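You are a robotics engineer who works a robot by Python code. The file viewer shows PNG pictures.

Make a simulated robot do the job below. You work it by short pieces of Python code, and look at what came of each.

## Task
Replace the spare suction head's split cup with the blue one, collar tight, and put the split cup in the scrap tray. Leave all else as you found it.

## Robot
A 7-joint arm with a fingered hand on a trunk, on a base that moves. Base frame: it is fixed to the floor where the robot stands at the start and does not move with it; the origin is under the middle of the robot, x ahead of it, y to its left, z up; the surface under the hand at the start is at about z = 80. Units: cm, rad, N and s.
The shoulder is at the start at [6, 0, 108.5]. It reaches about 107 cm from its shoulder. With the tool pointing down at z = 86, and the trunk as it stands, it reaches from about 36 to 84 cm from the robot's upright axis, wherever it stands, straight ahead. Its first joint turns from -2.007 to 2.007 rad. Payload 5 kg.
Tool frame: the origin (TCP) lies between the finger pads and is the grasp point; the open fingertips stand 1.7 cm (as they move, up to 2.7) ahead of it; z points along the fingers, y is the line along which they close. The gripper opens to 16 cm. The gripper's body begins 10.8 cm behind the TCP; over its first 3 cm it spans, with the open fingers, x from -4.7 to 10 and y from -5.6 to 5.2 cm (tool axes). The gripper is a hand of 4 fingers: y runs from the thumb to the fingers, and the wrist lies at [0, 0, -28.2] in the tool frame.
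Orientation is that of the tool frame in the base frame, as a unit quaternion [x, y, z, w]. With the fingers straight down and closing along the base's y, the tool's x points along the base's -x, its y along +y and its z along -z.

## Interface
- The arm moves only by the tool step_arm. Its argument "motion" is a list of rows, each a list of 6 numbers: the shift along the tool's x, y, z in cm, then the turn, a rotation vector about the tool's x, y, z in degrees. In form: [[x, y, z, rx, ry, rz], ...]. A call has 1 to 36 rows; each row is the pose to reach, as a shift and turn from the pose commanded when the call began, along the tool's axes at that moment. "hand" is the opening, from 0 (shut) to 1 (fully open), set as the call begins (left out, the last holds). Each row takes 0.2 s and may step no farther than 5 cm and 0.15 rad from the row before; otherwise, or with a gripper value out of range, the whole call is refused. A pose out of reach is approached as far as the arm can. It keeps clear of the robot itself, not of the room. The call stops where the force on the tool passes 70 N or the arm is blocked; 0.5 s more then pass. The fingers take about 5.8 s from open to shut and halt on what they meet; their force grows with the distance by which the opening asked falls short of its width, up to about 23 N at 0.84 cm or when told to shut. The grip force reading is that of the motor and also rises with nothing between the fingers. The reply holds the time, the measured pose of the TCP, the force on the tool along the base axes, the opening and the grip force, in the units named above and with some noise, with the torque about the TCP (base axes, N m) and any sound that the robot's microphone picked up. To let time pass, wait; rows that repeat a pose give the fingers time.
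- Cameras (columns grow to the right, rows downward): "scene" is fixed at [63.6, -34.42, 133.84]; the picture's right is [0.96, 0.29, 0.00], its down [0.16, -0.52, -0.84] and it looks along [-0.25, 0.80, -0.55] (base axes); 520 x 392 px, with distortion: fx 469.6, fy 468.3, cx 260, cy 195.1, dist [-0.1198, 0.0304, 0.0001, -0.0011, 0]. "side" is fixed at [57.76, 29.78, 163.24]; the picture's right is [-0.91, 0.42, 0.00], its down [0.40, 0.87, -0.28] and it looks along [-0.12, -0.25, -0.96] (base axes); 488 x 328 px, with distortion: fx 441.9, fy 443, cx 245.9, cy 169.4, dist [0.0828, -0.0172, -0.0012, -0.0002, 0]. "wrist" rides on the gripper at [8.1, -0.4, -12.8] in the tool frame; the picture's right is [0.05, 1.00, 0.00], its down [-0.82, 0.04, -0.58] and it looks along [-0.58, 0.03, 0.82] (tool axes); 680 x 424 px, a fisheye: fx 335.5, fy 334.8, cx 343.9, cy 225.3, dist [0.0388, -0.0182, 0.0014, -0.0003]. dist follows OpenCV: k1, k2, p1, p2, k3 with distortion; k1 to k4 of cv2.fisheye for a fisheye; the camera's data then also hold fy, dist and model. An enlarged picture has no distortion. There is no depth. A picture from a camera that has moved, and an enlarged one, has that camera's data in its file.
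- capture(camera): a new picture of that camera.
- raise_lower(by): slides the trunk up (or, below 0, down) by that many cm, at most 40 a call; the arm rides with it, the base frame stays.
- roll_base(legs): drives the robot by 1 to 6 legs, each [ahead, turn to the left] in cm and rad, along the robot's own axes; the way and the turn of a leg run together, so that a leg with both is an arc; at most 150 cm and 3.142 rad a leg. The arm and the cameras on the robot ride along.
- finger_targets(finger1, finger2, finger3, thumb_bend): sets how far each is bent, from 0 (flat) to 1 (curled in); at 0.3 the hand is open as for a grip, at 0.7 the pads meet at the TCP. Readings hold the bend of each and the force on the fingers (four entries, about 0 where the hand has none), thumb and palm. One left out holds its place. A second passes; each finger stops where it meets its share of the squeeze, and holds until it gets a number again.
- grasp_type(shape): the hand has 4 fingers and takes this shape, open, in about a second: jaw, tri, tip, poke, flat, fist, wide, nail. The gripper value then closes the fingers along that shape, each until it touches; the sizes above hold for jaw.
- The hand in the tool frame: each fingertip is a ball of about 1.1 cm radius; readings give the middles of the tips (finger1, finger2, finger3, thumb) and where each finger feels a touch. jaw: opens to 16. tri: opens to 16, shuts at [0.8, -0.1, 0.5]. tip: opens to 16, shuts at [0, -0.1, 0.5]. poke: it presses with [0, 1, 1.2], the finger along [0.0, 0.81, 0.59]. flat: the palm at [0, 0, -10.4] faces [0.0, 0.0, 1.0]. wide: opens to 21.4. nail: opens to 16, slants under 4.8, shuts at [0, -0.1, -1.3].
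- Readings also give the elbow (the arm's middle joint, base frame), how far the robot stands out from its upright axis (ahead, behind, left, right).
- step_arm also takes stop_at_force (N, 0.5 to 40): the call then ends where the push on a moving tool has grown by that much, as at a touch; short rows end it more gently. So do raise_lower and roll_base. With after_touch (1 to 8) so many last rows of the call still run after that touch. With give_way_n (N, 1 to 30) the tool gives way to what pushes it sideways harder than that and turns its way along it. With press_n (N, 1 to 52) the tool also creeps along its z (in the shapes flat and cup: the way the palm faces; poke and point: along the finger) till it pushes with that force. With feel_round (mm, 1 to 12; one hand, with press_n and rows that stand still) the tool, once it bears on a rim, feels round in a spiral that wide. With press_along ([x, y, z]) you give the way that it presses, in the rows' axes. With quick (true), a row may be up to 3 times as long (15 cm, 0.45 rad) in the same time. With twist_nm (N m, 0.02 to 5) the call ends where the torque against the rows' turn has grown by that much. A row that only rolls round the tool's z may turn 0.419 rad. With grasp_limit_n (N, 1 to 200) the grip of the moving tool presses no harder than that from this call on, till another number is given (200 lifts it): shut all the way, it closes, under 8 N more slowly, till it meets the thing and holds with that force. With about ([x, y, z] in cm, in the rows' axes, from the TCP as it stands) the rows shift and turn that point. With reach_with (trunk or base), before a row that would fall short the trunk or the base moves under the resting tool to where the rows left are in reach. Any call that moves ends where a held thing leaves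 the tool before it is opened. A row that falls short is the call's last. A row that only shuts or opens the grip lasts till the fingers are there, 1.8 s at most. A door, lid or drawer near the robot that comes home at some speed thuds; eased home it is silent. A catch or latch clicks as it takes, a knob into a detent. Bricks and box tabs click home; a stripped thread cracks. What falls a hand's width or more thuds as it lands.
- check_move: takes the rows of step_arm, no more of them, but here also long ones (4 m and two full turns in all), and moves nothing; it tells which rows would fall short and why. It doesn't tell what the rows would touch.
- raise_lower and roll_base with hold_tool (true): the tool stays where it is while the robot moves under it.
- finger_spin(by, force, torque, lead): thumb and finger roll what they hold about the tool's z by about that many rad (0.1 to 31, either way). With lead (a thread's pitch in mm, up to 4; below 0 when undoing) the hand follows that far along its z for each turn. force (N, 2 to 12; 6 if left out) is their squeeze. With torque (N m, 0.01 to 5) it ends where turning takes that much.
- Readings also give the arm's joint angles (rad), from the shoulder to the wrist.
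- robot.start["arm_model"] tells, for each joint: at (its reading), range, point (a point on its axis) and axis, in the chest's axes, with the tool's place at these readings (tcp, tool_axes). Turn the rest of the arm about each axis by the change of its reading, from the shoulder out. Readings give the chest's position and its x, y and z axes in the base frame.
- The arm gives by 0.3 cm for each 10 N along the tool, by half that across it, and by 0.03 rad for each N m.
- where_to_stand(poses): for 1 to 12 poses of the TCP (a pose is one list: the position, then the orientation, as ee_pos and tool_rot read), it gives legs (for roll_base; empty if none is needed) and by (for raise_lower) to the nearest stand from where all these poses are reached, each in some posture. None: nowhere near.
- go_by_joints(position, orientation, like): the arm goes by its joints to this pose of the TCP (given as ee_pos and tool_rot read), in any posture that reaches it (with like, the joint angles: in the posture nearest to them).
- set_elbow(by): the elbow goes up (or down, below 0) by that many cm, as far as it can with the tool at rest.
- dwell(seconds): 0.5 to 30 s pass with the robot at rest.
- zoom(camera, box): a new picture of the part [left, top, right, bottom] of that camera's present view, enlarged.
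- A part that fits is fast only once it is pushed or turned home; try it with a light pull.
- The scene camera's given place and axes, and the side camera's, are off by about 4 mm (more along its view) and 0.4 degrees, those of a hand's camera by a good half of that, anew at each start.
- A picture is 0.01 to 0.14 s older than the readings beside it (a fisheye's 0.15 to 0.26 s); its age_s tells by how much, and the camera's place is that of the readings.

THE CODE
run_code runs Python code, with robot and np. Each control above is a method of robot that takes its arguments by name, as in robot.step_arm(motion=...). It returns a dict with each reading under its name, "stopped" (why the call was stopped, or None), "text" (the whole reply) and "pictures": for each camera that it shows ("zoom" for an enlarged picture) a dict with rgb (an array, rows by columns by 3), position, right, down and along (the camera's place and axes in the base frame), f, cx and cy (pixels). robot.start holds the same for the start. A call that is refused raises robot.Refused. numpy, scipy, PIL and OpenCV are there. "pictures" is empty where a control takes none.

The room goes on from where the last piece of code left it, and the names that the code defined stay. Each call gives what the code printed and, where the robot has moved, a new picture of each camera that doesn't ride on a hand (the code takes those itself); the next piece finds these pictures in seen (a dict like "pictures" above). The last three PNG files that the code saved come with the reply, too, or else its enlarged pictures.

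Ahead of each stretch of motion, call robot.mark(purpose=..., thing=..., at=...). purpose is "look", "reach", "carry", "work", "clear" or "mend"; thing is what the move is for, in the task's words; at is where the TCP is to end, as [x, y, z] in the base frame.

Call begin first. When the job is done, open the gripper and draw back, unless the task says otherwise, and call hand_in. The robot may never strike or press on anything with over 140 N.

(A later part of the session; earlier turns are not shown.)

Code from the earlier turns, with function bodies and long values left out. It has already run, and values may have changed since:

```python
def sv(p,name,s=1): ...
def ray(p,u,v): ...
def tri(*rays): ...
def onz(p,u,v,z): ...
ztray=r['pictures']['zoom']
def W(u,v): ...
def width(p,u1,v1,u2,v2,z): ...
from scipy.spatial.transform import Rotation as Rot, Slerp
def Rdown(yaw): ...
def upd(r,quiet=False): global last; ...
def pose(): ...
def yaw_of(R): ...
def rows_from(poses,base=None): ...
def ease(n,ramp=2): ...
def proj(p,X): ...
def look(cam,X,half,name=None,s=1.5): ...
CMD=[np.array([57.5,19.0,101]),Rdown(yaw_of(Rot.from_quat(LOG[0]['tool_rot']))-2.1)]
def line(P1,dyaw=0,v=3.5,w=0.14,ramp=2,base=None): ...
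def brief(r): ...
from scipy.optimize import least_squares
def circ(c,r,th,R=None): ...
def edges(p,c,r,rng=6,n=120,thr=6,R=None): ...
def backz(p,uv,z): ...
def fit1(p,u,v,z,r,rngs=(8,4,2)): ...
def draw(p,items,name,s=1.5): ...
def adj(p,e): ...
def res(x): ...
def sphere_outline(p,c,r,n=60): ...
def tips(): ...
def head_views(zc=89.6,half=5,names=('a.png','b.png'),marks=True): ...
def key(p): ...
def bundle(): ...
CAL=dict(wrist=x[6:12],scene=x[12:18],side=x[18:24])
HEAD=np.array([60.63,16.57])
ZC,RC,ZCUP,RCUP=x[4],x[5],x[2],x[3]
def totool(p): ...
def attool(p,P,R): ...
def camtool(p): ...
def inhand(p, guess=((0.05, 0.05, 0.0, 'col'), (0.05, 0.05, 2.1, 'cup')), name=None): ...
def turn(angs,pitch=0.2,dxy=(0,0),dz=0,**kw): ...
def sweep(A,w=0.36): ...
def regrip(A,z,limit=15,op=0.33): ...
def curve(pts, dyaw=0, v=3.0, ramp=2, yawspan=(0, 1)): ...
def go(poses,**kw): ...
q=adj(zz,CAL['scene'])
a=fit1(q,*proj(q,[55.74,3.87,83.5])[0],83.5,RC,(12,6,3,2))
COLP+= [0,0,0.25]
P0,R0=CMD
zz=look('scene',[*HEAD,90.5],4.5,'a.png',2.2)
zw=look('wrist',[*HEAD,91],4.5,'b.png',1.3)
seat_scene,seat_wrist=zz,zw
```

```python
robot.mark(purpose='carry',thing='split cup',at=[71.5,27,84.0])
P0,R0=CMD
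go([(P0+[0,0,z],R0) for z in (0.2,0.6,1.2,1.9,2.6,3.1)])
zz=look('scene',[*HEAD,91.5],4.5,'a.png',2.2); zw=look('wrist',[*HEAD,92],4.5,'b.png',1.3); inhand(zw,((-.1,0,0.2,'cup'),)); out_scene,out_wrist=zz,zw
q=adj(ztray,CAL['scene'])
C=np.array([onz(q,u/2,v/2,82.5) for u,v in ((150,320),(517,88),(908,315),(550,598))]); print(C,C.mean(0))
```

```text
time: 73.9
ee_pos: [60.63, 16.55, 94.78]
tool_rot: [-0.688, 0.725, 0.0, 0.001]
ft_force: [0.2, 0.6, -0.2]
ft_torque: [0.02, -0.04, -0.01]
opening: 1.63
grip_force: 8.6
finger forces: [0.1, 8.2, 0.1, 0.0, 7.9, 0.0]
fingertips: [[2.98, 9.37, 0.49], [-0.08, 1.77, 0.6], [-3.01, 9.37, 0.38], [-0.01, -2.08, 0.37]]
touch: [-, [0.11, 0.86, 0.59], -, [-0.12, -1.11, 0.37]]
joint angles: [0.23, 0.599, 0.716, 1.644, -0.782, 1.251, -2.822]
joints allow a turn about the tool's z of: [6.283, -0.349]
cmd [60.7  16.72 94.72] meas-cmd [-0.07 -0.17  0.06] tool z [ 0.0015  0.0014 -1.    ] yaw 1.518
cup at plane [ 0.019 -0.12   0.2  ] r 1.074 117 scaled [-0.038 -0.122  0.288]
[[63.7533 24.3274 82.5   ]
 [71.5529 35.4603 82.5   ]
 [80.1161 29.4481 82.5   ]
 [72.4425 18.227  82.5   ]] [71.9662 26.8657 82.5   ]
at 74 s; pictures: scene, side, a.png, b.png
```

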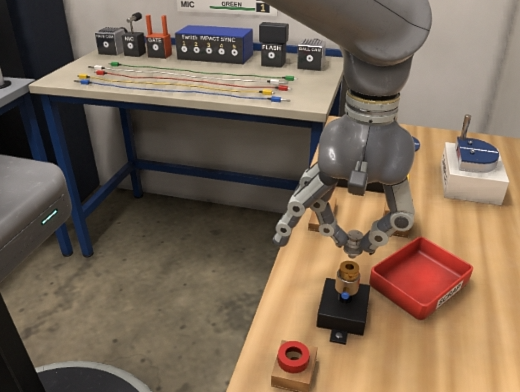

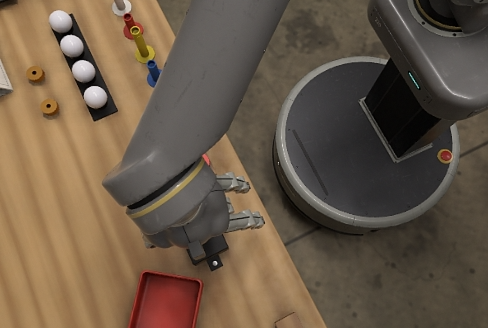

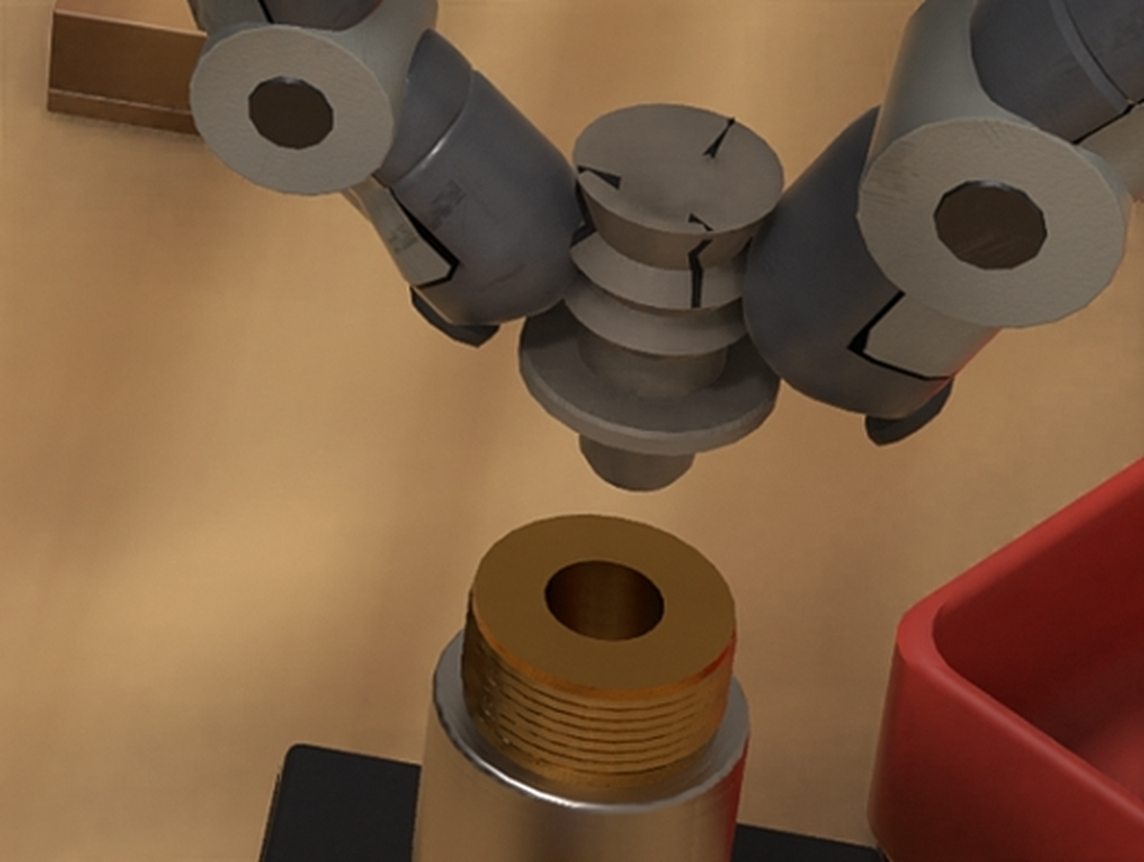

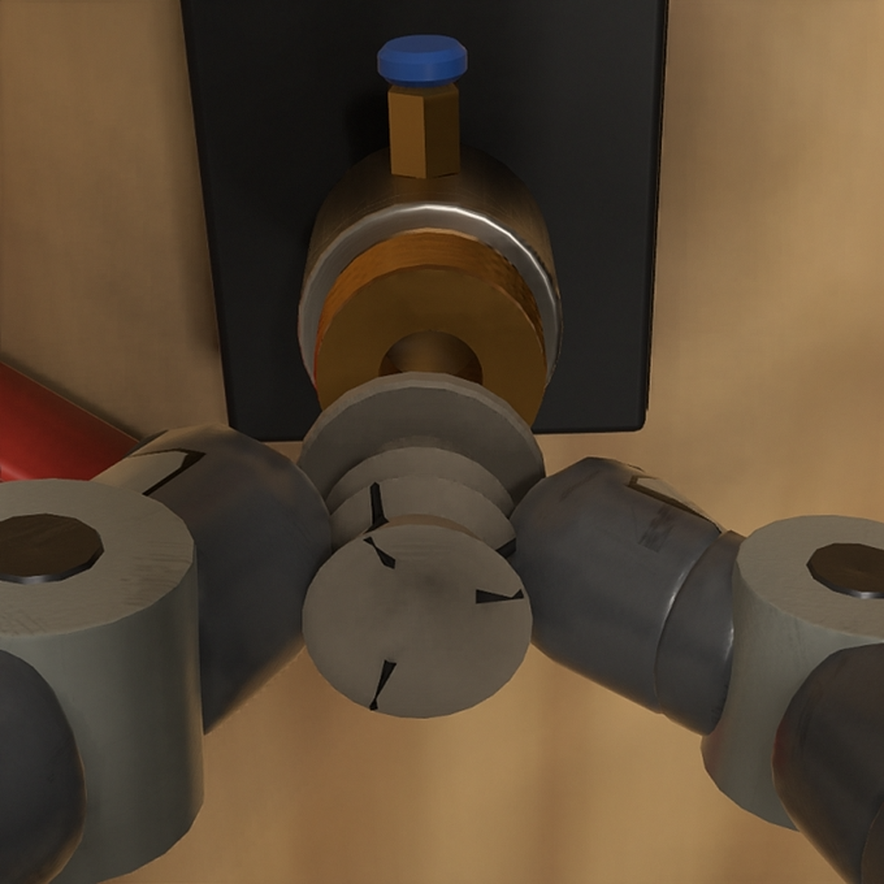

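```python
go(curve([[66,21.5,93.5],[71.3,26.4,88.5],[71.8,26.9,84.1]],1.3-yaw_of(CMD[1]),v=2.6))
P0,R0=CMD
go([(P0+[0,0,-z],R0) for z in (0.2,0.4,0.55,0.7,0.85,1.0)],stop_at_force=2.0)
zz=look('scene',[71.8,26.8,82.5],8,'a.png',2.2); zw=look('wrist',[71.8,26.8,82],6,'b.png',1.3); inhand(zw,((-.1,0,0.2,'cup'),));
bore_scene=look('scene',[*HEAD,89],3.5,'c.png',2); bore_side=look('side',[*HEAD,89],3.5)
```

```text
time: 76.4
ee_pos: [71.61, 26.77, 84.11]
tool_rot: [-0.606, 0.796, -0.001, -0.001]
ft_force: [-0.1, -0.8, -0.2]
ft_torque: [-0.02, 0.04, 0.0]
opening: 1.63
grip_force: 9.1
finger forces: [0.0, 8.0, 0.0, 0.0, 8.1, 0.1]
fingertips: [[2.98, 9.37, 0.49], [-0.08, 1.77, 0.6], [-3.01, 9.37, 0.38], [-0.01, -2.08, 0.37]]
touch: [-, [0.06, 0.98, 0.6], -, [-0.19, -1.06, 0.35]]
joint angles: [-0.115, 1.042, 0.55, 1.073, -0.906, 1.363, -2.615]
joints allow a turn about the tool's z of: [6.283, -0.349]
cmd [71.8 26.9 84.1] meas-cmd [-0.19 -0.13  0.01] tool z [-0.0004 -0.0028 -1.    ] yaw 1.301
time: 77.7
ee_pos: [71.75, 26.79, 83.56]
tool_rot: [-0.606, 0.795, -0.001, -0.001]
ft_force: [0.3, 0.2, 0.7]
ft_torque: [-0.03, 0.0, 0.04]
opening: 1.62
grip_force: 9.2
finger forces: [0.1, 8.7, 0.1, 0.0, 8.5, 0.0]
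fingertips: [[2.98, 9.37, 0.49], [-0.08, 1.77, 0.6], [-3.01, 9.37, 0.38], [-0.01, -2.08, 0.37]]
touch: [-, [0.09, 0.91, 0.65], -, [-0.15, -1.14, 0.35]]
joint angles: [-0.115, 1.049, 0.548, 1.072, -0.906, 1.356, -2.611]
joints allow a turn about the tool's z of: [6.283, -0.349]
stopped in row 4: the force on the tool changed by as much as was asked; the commanded pose now lies on the row's line, as far along as the tool got
cmd [71.8  26.9  83.63] meas-cmd [-0.05 -0.11 -0.07] tool z [-0.0004 -0.0028 -1.    ] yaw 1.303
cup at plane [ 0.031 -0.137  0.2  ] r 1.074 117 scaled [-0.025 -0.139  0.287]
at 78 s; pictures: scene, side, a.png, b.png, c.png
```

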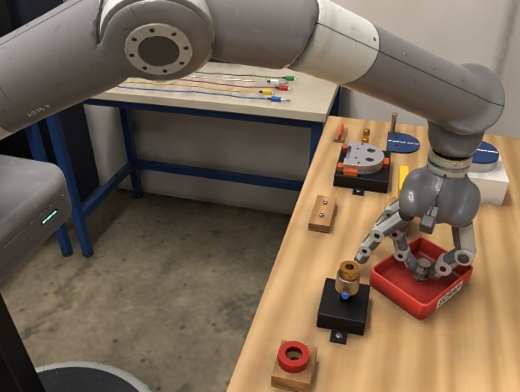

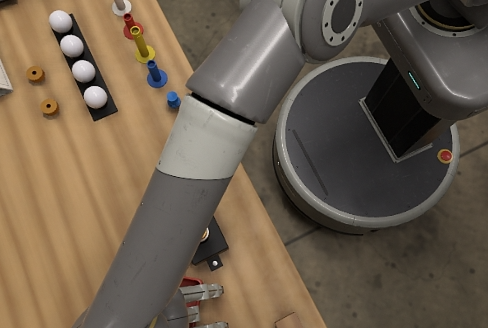

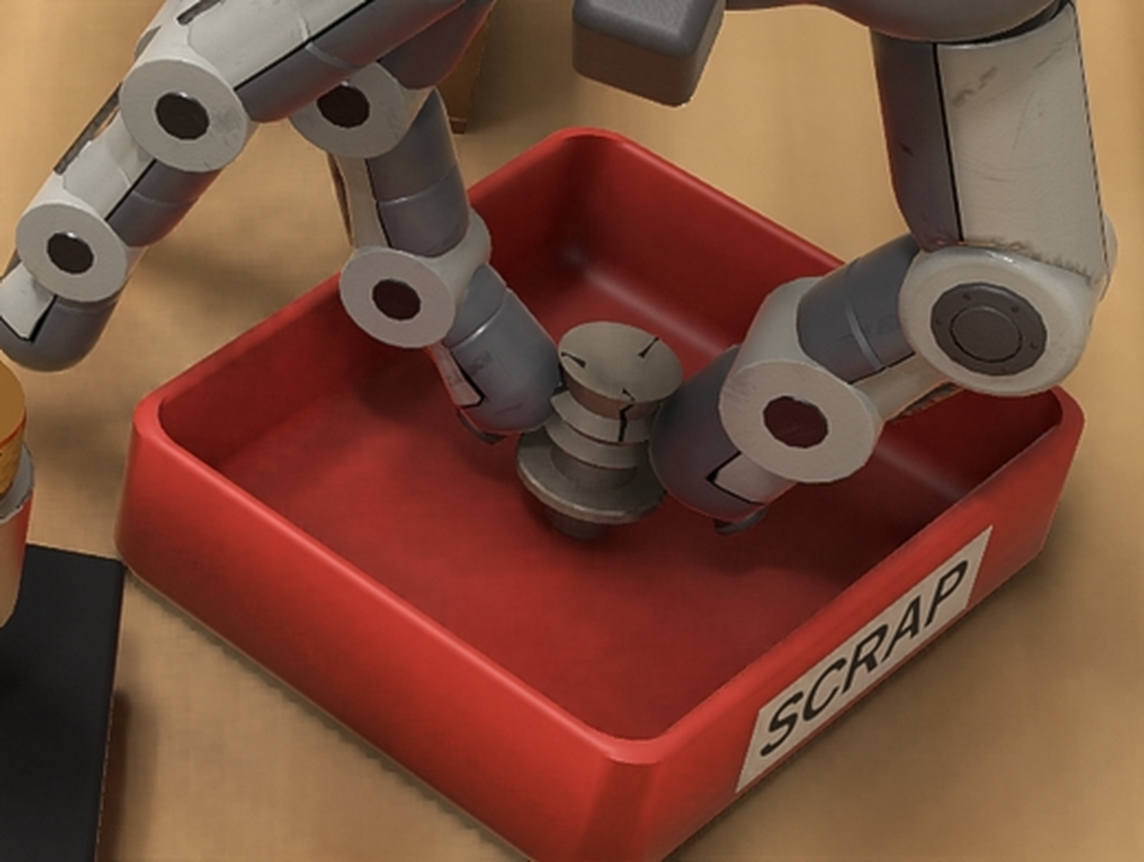

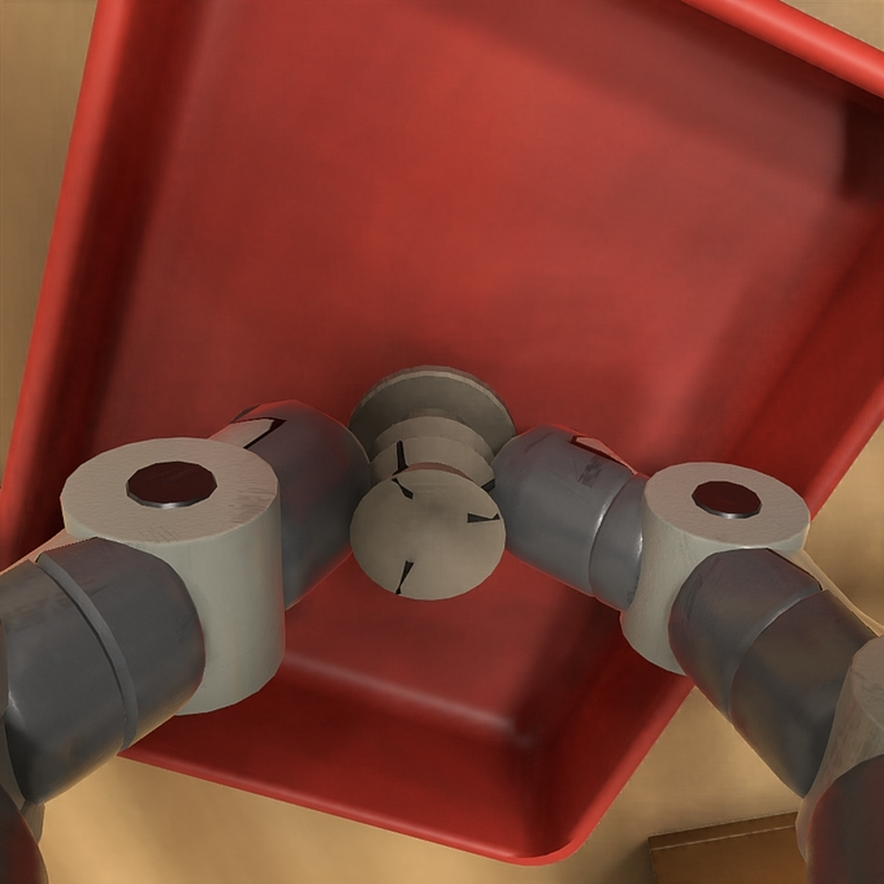

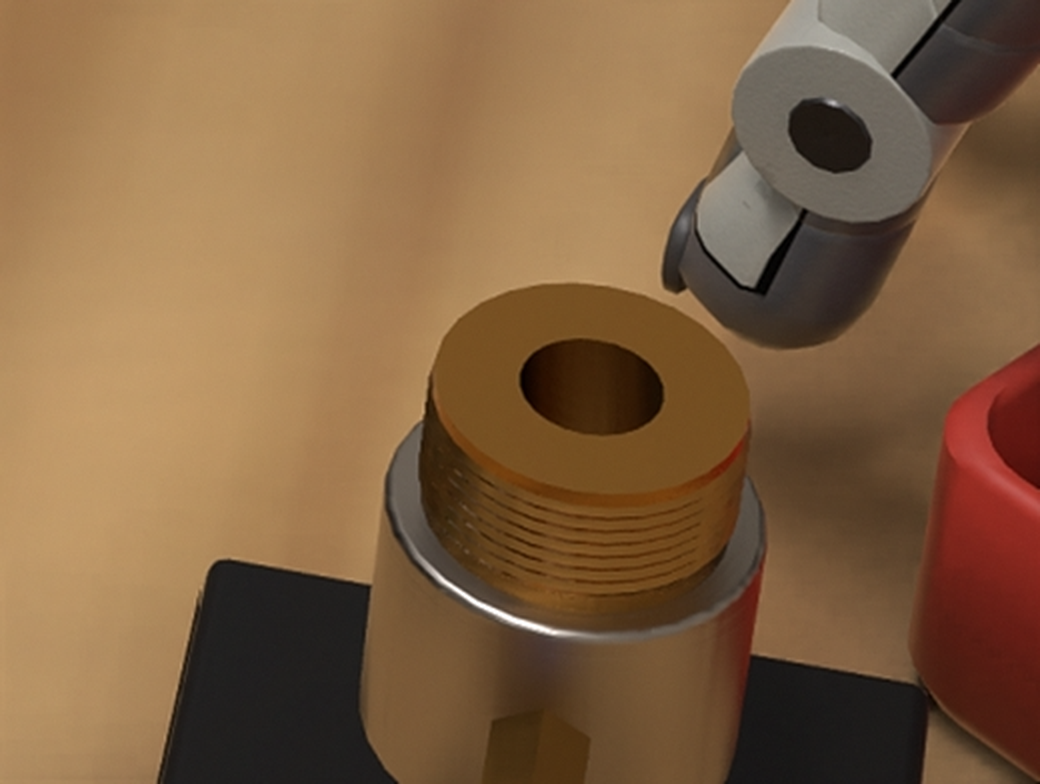

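```python
robot.mark(purpose='clear',thing='split cup',at=[71.7,26.7,87.5])
P0,R0=CMD
go([(P0,R0)]+[(P0+[0,0,z],R0) for z in (0.6,2.0,4.0)],hand=0.24)
robot.mark(purpose='reach',thing='blue cup',at=[55.0,-10.95,83.2])
go(curve([[69,21,93.5],[62,7,94],[55.6,-9.3,91],[55.03,-10.75,86.8]],1.4-yaw_of(CMD[1]),v=3.6))
zw=look('wrist',[55,-10.95,82.5],6,'b.png',1.3); sv(zw['full'],'a.png',1.5); o=inhand(zw,((-.1,0,-3.5,'cup'),),name='c.png')
```

```text
time: 79.8
ee_pos: [71.62, 26.58, 87.8]
tool_rot: [-0.606, 0.795, -0.001, 0.0]
ft_force: [0.2, 0.3, -0.8]
ft_torque: [-0.02, 0.02, 0.03]
opening: 3.8
grip_force: 0.0
finger forces: [0.1, 0.0, 0.1, 0.0, 0.0, 0.0]
fingertips: [[2.96, 12.33, -1.44], [0.03, 3.0, 0.51], [-3.03, 12.48, -1.5], [0.08, -3.11, 0.45]]
joint angles: [-0.115, 0.997, 0.552, 1.059, -0.902, 1.428, -2.653]
joints allow a turn about the tool's z of: [6.283, -0.349]
cmd [71.8  26.9  87.63] meas-cmd [-0.18 -0.32  0.17] tool z [ 0.0012 -0.0016 -1.    ] yaw 1.303
time: 83.5
ee_pos: [54.89, -10.96, 86.77]
tool_rot: [-0.644, 0.765, 0.001, 0.0]
ft_force: [0.3, 0.2, -0.2]
ft_torque: [-0.05, 0.03, 0.0]
opening: 3.8
grip_force: 0.1
finger forces: [0.1, 0.1, 0.0, 0.0, 0.1, 0.1]
fingertips: [[2.96, 12.33, -1.44], [0.03, 3.0, 0.51], [-3.03, 12.48, -1.5], [0.08, -3.11, 0.45]]
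joint angles: [0.876, 0.618, 0.819, 1.937, -0.862, 0.991, -2.972]
joints allow a turn about the tool's z of: [6.283, -0.175]
cmd [ 55.03 -10.75  86.8 ] meas-cmd [-0.14 -0.21 -0.03] tool z [-0.0013  0.0015 -1.    ] yaw 1.399
cup at plane [ 0.115 -0.015 -3.5  ] r 1.071 111 scaled [ 0.079 -0.017 -3.43 ]
at 84 s; pictures: scene, side, b.png, a.png, c.png
```

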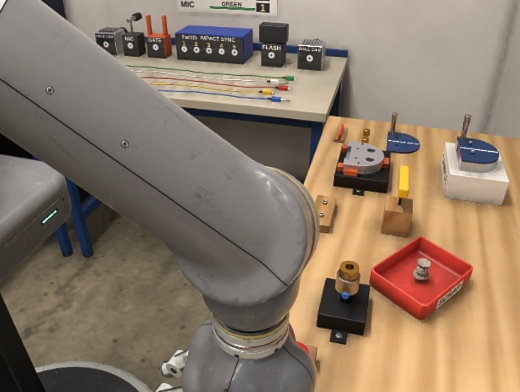

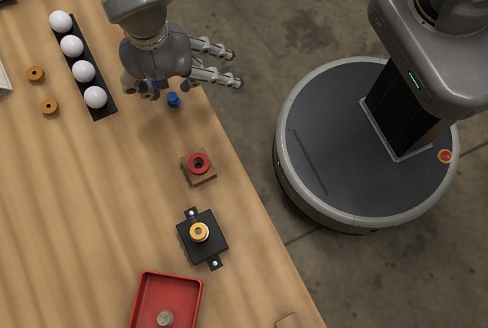

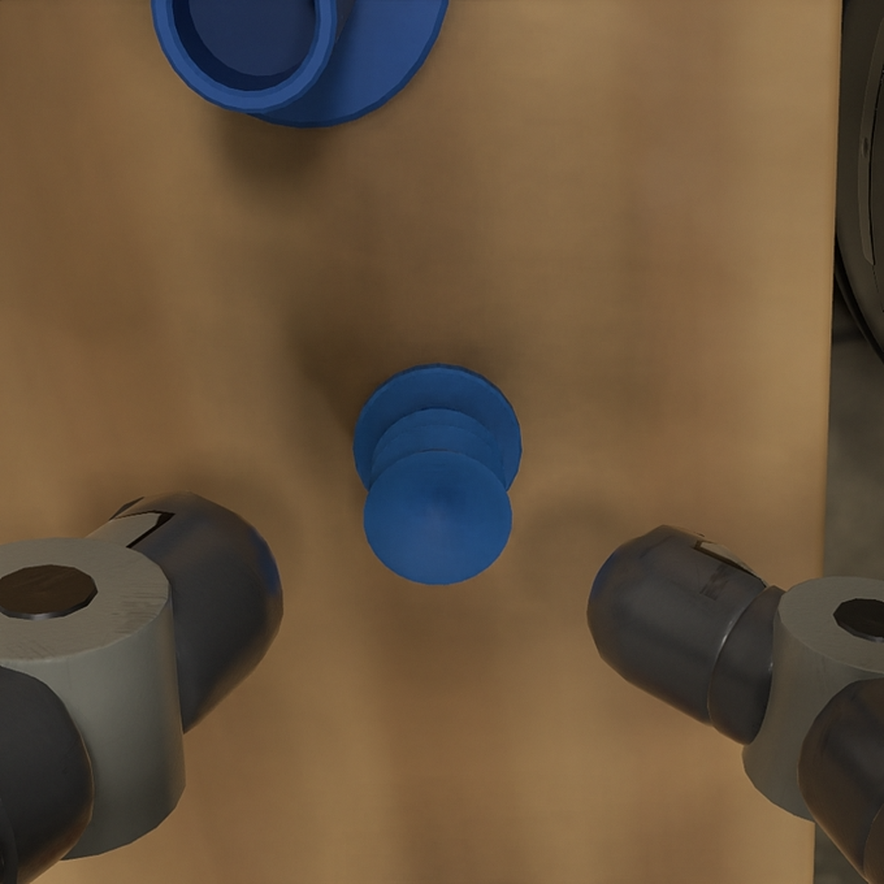

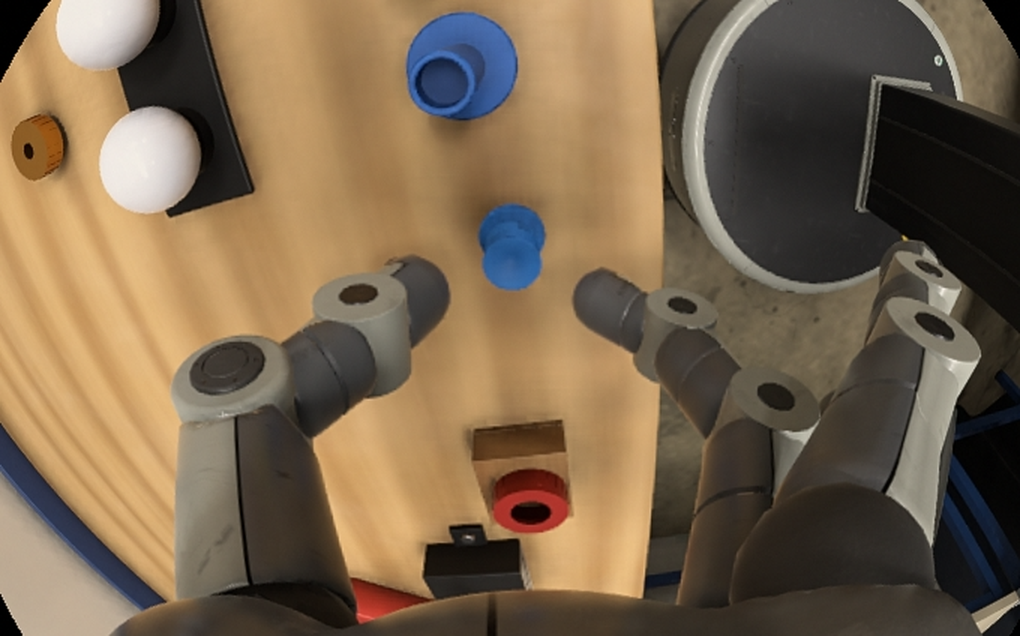

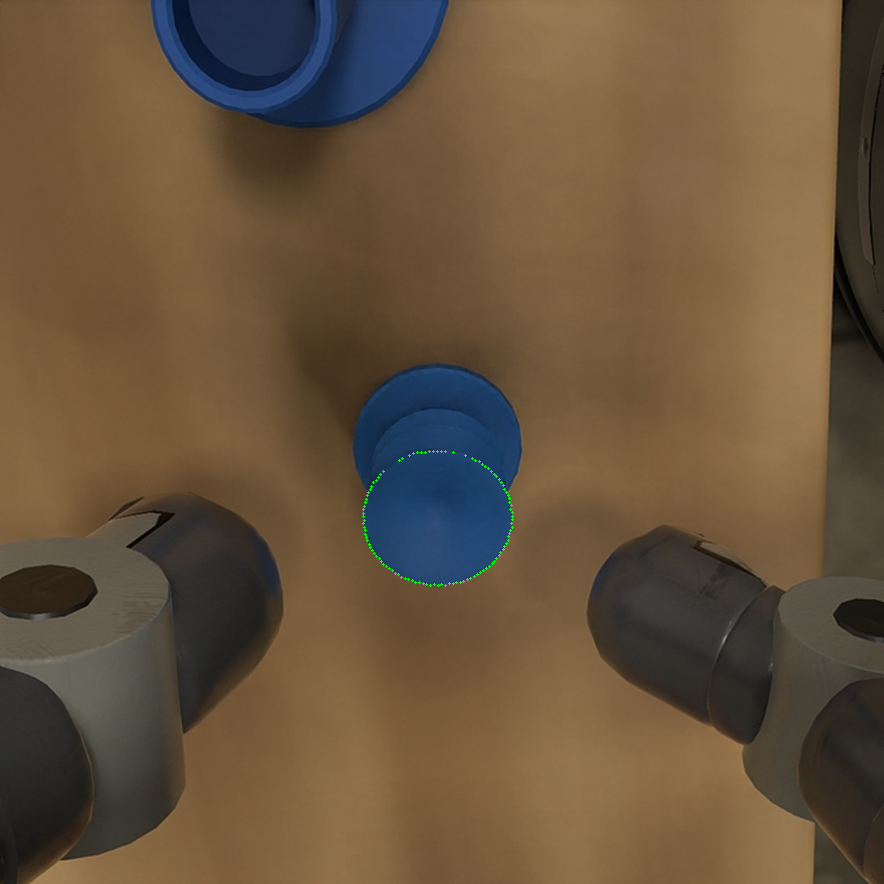

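```python
def hand2base(v): return Rot.from_euler('z',yaw_of(CMD[1])).apply(v)
d=hand2base(o['cup'][0]-np.array([-0.04,-0.08,0.17])); print(d)
go(line(CMD[0]+d,0,v=1.3),hand=0.2)
zw=look('wrist',[55,-10.9,82.7],4.5,'b.png',1.3); o=inhand(zw,((-.1,0,0.2,'cup'),)); zz=look('side',[55,-10.9,82],5,'a.png',2.2)
```

```text
[-0.0423  0.1283 -3.6   ]
time: 84.8
ee_pos: [54.97, -10.67, 83.26]
tool_rot: [-0.644, 0.765, 0.001, 0.0]
ft_force: [-0.1, -1.0, -0.4]
ft_torque: [0.01, -0.01, 0.0]
opening: 3.06
grip_force: 0.0
finger forces: [0.1, 0.0, 0.0, 0.0, 0.0, 0.0]
fingertips: [[3.02, 12.5, -1.46], [0.0, 2.75, 0.7], [-3.04, 12.14, -1.14], [0.04, -2.89, 0.49]]
joint angles: [0.836, 0.675, 0.768, 1.951, -0.902, 0.916, -2.901]
joints allow a turn about the tool's z of: [6.283, -0.175]
cmd [ 54.99 -10.62  83.2 ] meas-cmd [-0.02 -0.05  0.06] tool z [-0.0013  0.0015 -1.    ] yaw 1.399
cup at plane [ 0.003 -0.124  0.2  ] r 1.072 118 scaled [-0.038 -0.126  0.263]
at 85 s; pictures: scene, side, b.png, a.png
```

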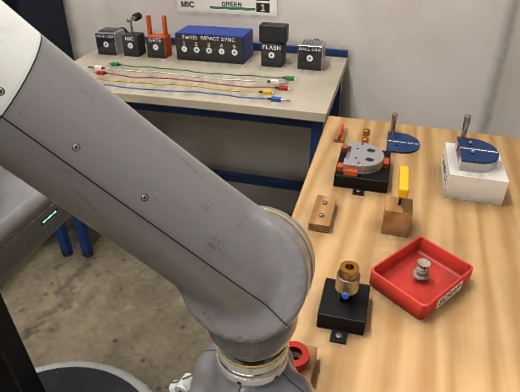

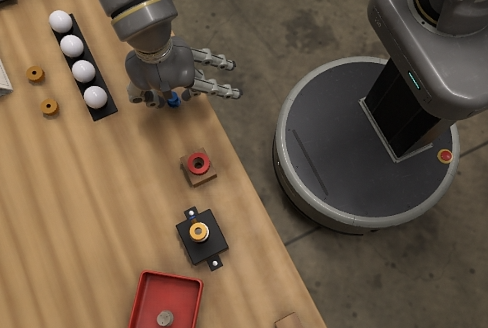

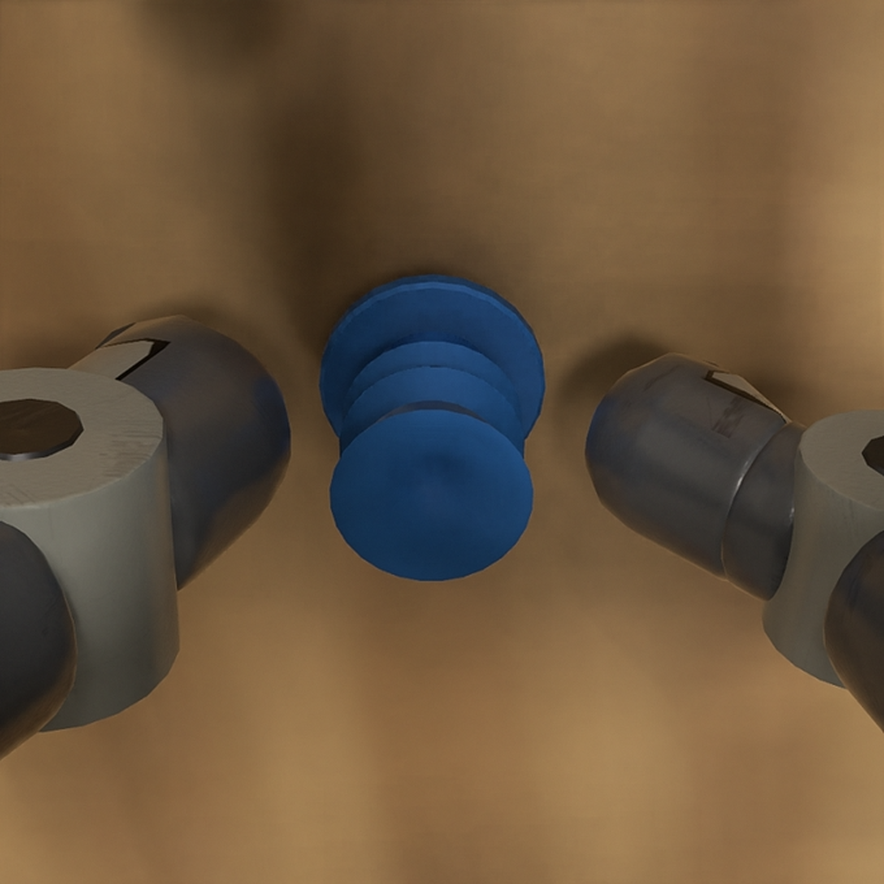

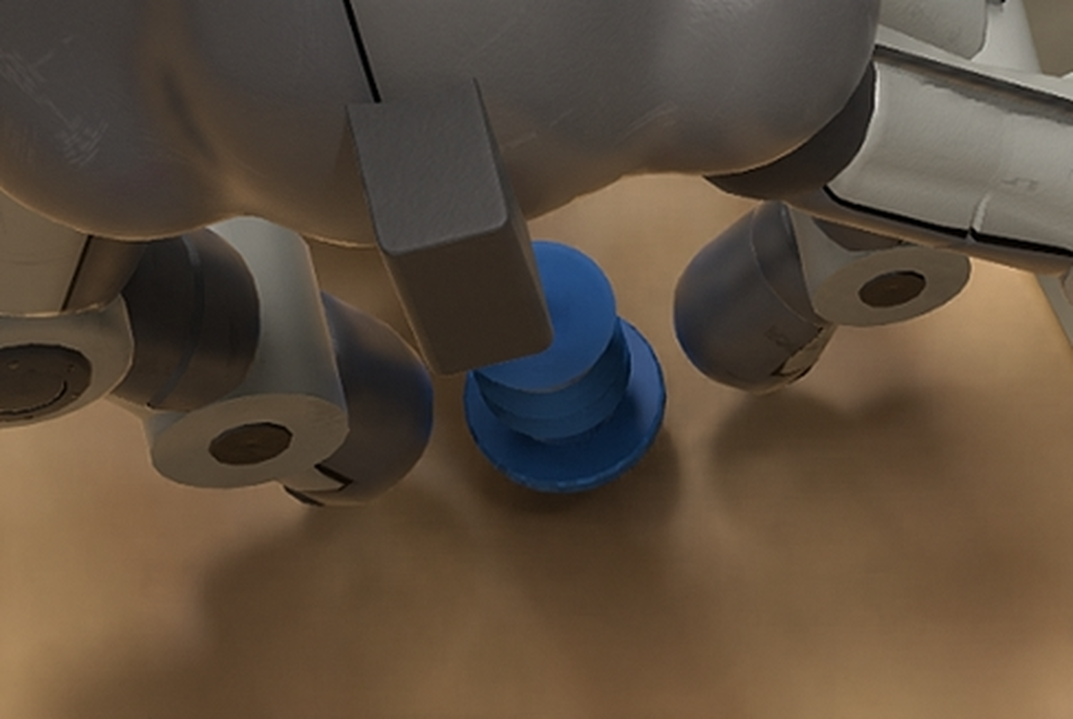

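```python
blue_pre=zw
go([tuple(CMD)]*2,hand=0.0,grasp_limit_n=9)
zw=look('wrist',[55,-10.9,82.7],4.5,'b.png',1.3); o=inhand(zw,((-.1,0,0.2,'cup'),)); zz=look('side',[55,-10.9,82],5,'a.png',2.2)
def cuppose(p,name=None):
    q=adj(attool(p,np.zeros(3),Rdown(0)),CAL['wrist'])
    a=fit1(q,*proj(q,[-.04,-.1,.25])[0],.25,RCUP,rngs=(14,8,4,2)); top=q['position']+(a[0]-q['position'])*RCUP/a[1]
    # lower rim of the flange, camera-side arc
    c=top+[0,0,-2.66]; r=1.36
    for g in (8,4,2):
        e=edges(q,c,r,g,n=240,thr=4); X=backz(q,e,c[2]); m=X[:,0]<c[0]-0.25; e,X=e[m],X[m]
        f=lambda x:np.hypot(X[:,0]-x[0],X[:,1]-x[1])-r
        s=least_squares(f,c[:2],loss='cauchy',f_scale=0.01); c=np.r_[s.x,c[2]]
    ok=abs(f(s.x))<0.02
    if name: draw(p,[a[2],e[ok]],name,1.5)
    print('top',np.round(top,3),'flange',np.round(c,3),'lean',np.round(c-top,3),ok.sum()); return top,c
for p in (seat_wrist,out_wrist,blue_pre,zw): cuppose(p,'c.png')
```

```text
time: 86.5
ee_pos: [54.96, -10.68, 83.26]
tool_rot: [-0.644, 0.765, 0.001, 0.0]
ft_force: [0.3, -0.4, 0.5]
mean force: [-0.07, -0.02, -0.12]
ft_torque: [-0.04, 0.03, 0.04]
opening: 1.64
grip_force: 8.8
finger forces: [0.0, 8.6, 0.1, 0.1, 8.7, 0.0]
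fingertips: [[3.03, 10.51, -0.08], [0.07, 1.8, 0.62], [-3.01, 10.56, -0.02], [0.0, -2.03, 0.37]]
touch: [-, [0.07, 1.05, 0.6], -, [0.01, -1.01, 0.37]]
joint angles: [0.836, 0.674, 0.768, 1.953, -0.902, 0.916, -2.901]
joints allow a turn about the tool's z of: [6.283, -0.175]
cmd [ 54.99 -10.62  83.2 ] meas-cmd [-0.03 -0.06  0.06] tool z [-0.0013  0.0015 -1.    ] yaw 1.399
cup at plane [0.136 0.01  0.2  ] r 1.087 118 scaled [-0.022  0.002  0.441]
top [-0.041 -0.108  0.228] flange [-0.022 -0.101 -2.432] lean [ 0.019  0.007 -2.66 ] 99
top [-0.038 -0.122  0.288] flange [-0.02  -0.106 -2.372] lean [ 0.018  0.016 -2.66 ] 97
top [-0.038 -0.126  0.262] flange [ 0.066 -0.125 -2.398] lean [ 0.104  0.    -2.66 ] 99
top [-0.021  0.002  0.44 ] flange [-0.009 -0.07  -2.22 ] lean [ 0.012 -0.072 -2.66 ] 89
at 86 s; pictures: scene, side, b.png, a.png, c.png
```

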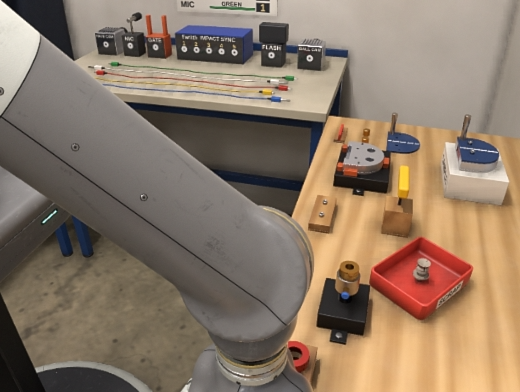

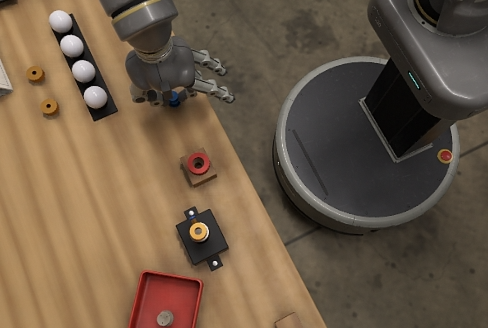

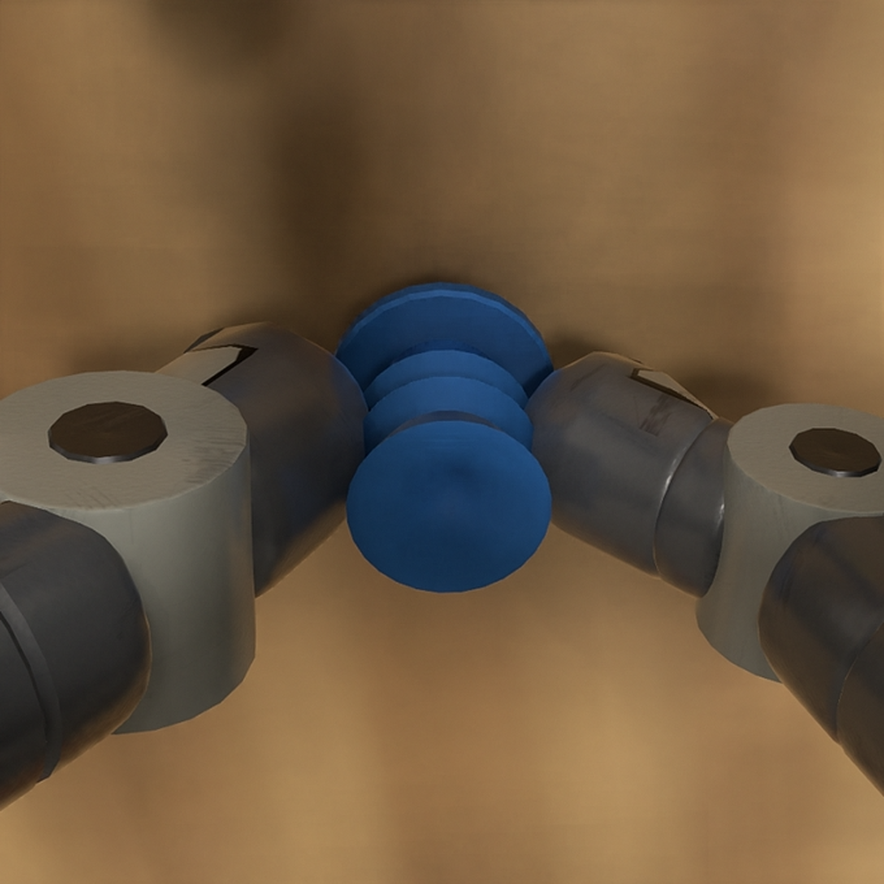

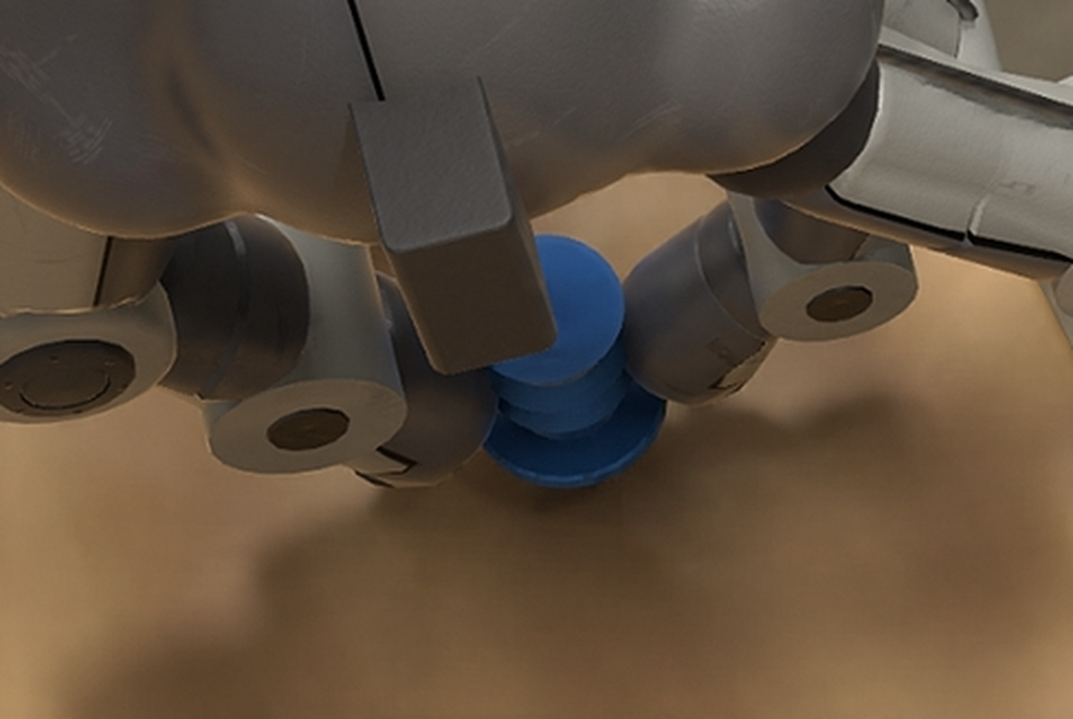

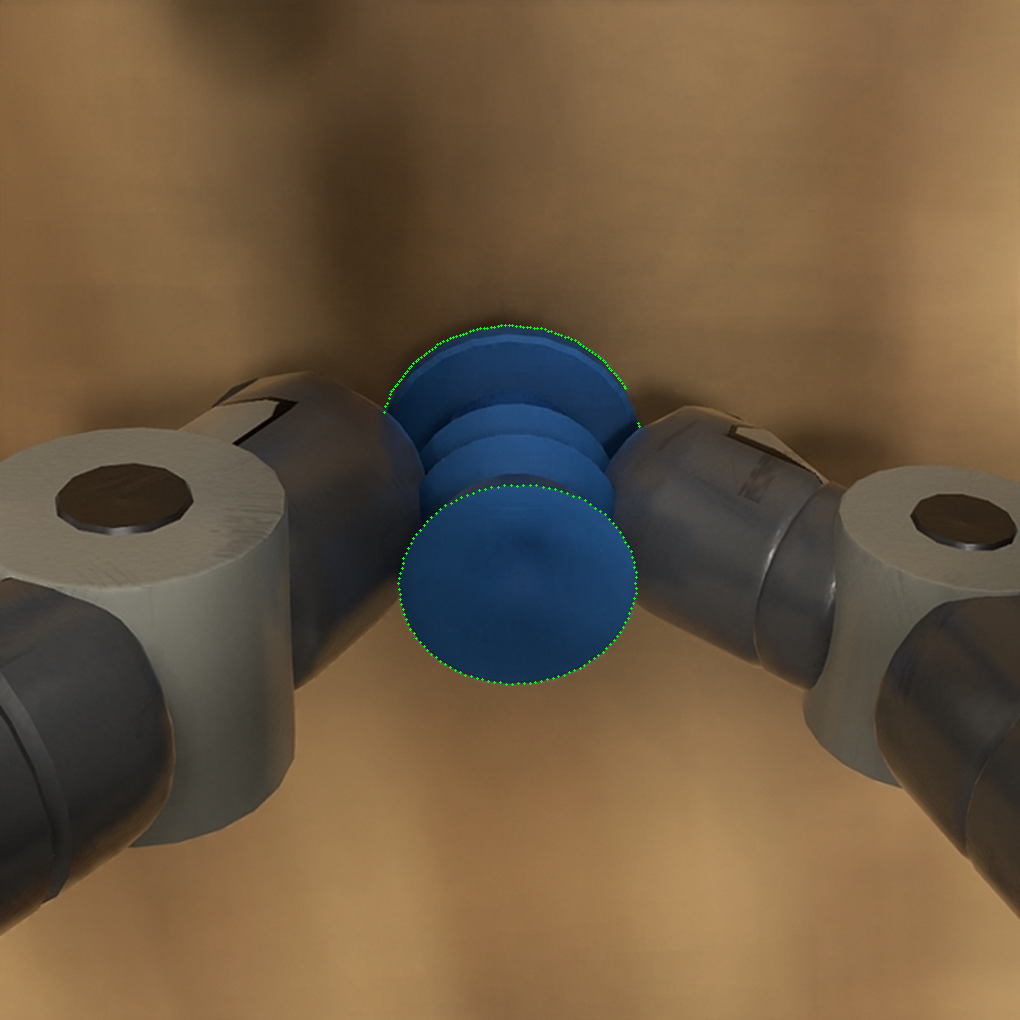

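```python
robot.mark(purpose='carry',thing='blue cup',at=[60.62,16.56,91.4])
P0=CMD[0]
ps=curve([P0+[0,0.1,3],[56.5,-3,92],[60.2,14,94.3],[60.68,16.72,93.3]],1.52-yaw_of(CMD[1]),v=3.0,ramp=3)
n=len(ps); ps=[(P,Rot.from_rotvec(0.028*(i+1)/n*np.array([np.cos(yaw_of(R)),np.sin(yaw_of(R)),0]))*R) for i,(P,R) in enumerate(ps)]
go(ps)
zz=look('scene',[*HEAD,91.5],4.5,'a.png',2.2); zw=look('wrist',[*HEAD,92],4.5,'b.png',1.3); cuppose(zw);
```

```text
time: 89.8
ee_pos: [60.55, 16.52, 93.29]
tool_rot: [-0.689, 0.724, 0.011, -0.008]
ft_force: [0.1, 0.0, -0.2]
ft_torque: [-0.06, -0.01, -0.01]
opening: 1.64
grip_force: 9.0
finger forces: [0.0, 8.5, 0.0, 0.0, 8.7, 0.0]
fingertips: [[3.01, 9.71, 0.4], [0.07, 1.8, 0.62], [-2.95, 9.46, 0.42], [0.0, -2.03, 0.37]]
touch: [-, [0.08, 1.02, 0.58], -, [0.0, -1.07, 0.41]]
joint angles: [0.326, 0.696, 0.871, 1.634, -0.927, 1.309, -2.759]
joints allow a turn about the tool's z of: [6.283, -0.349]
cmd [60.68 16.72 93.3 ] meas-cmd [-0.13 -0.2  -0.01] tool z [-0.0268  0.0049 -0.9996] yaw 1.521
top [-0.031  0.001  0.456] flange [-0.015 -0.069 -2.204] lean [ 0.015 -0.07  -2.66 ] 96
at 90 s; pictures: scene, side, a.png, b.png
```

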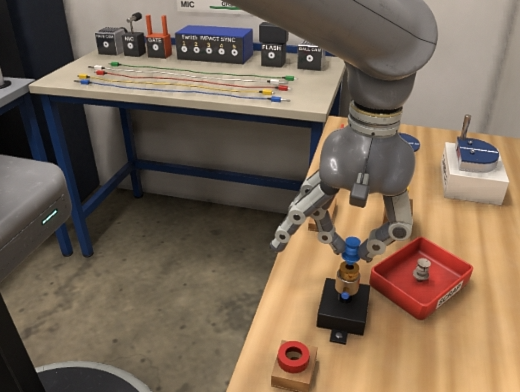

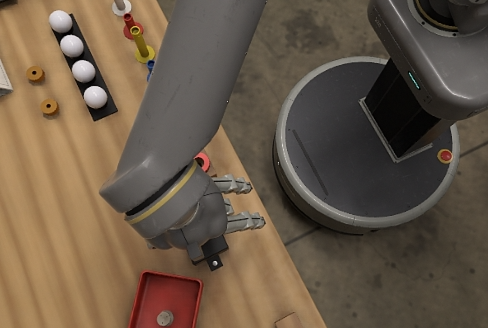

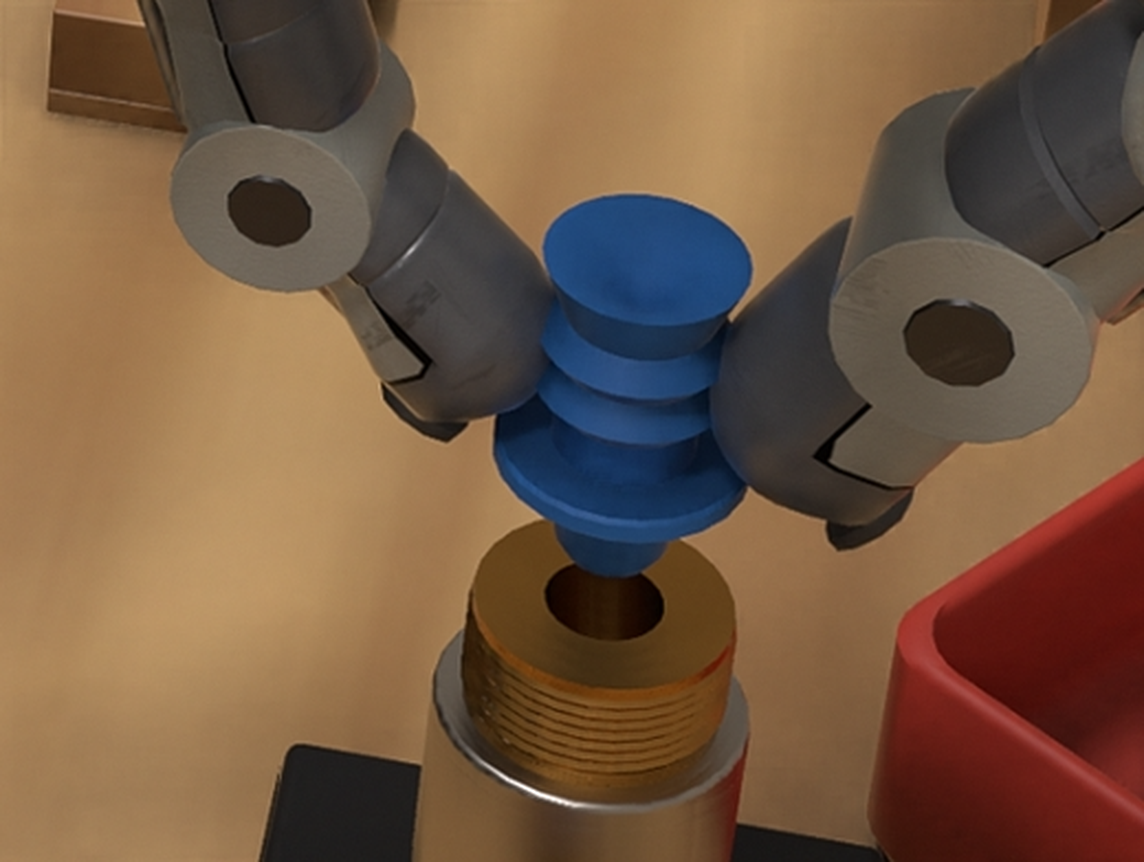

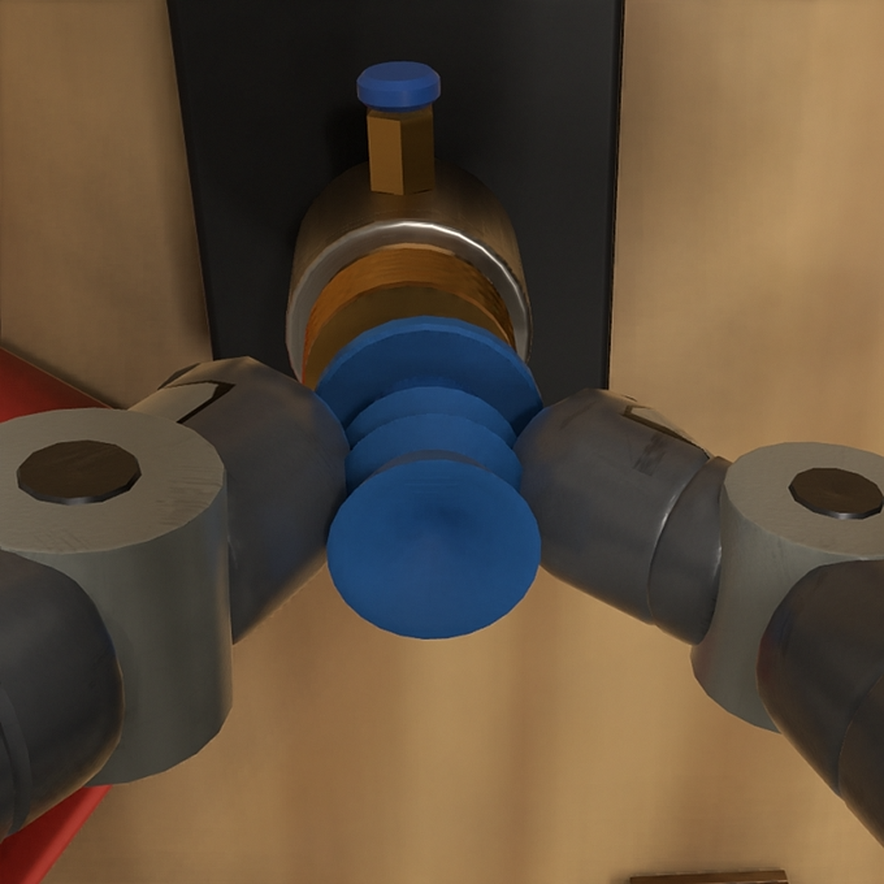

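```python
HX=np.array([60.6344,16.5656])
q=adj(bore_scene,CAL['scene'])
for z in (88.9,89.0,89.1):
    a=fit1(q,592/2,387/2,z,0.63,(4,2)); b=fit1(q,592/2,387/2,z,1.39,(2,1.5)); print(z,a[0],a[1],len(a[2]),b[0],b[1],len(b[2]))
def arcfit(q,c,r,side,rngs=(10,5,2),freer=False):
    c=np.array(c,float)
    for g in rngs:
        e=edges(q,c,r,g,n=240,thr=4); X=backz(q,e,c[2]); m=(X[:,:2]-c[:2])@side>0.35*r; e,X=e[m],X[m]
        f=lambda x:np.hypot(X[:,0]-x[0],X[:,1]-x[1])-r
        s=least_squares(f,c[:2],loss='cauchy',f_scale=0.01); c=np.r_[s.x,c[2]]
    return c,e[abs(f(s.x))<0.02]
def offset(zs,zw,R,held,r,z0,uvfront,ZH,RH,name=None,uvs=None):
    # held: centre of the held circle in the hand frame; returns its place in the scene camera's frame
    qs=adj(zs,CAL['scene']); a=fit1(qs,*(uvs if uvs is not None else proj(qs,[*HX,z0])[0]),z0,r,(12,6,3,2))
    hb=(R*Rdown(0).inv()).apply(held)
    qw=adj(attool(zw,np.r_[HX,z0]-hb,R),CAL['wrist']); side=(qw['position'][:2]-HX); side/=np.linalg.norm(side)
    c0=onz(qw,*uvfront,ZH)-np.r_[side*RH,0]
    c,e=arcfit(qw,c0,RH,side,(4,2,1.5))
    d1=a[0]-qs['position']; d1/=np.linalg.norm(d1); d2=c-qw['position']; d2/=np.linalg.norm(d2)
    X,err=tri((qs['position'],d1),(np.r_[HX,z0]+np.r_[HX,ZH]-c,d2))
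    if name: draw(zw,[e],name,1.5)
    print('offset',np.round(X[:2]-HX,3),'z',round(X[2],3),'err',np.round(err,3),len(a[2]),len(e)); return X
offset(out_scene,out_wrist,Rdown(1.52),np.array([-0.038,-0.122,0.288]),RCUP,94.85,(431/1.3,265/1.3),88.97,1.40,'a.png',(678/2.2,168/2.2))
X=offset(zz,zw,CMD[1],np.array([-0.031,0.001,0.456]),RCUP,93.6,(412/1.3,281/1.3),88.97,1.40,'b.png',(647/2.2,260/2.2))
```

```text
88.9 [60.6236 16.6493 88.9   ] 0.6336441956297751 120 [60.6228 16.6474 88.9   ] 1.3859241254773005 109
89.0 [60.6296 16.5351 89.    ] 0.6322000317650814 120 [60.629  16.5329 89.    ] 1.3826799797353055 109
89.1 [60.6355 16.4208 89.1   ] 0.6306850059082484 120 [60.6347 16.4186 89.1   ] 1.3797252158069055 109
offset [ 0.142 -0.185] z 94.997 err [0.009 0.009] 110 74
offset [-0.056 -0.796] z 94.248 err [0.061 0.061] 114 52
at 90 s; pictures: a.png, b.png
```

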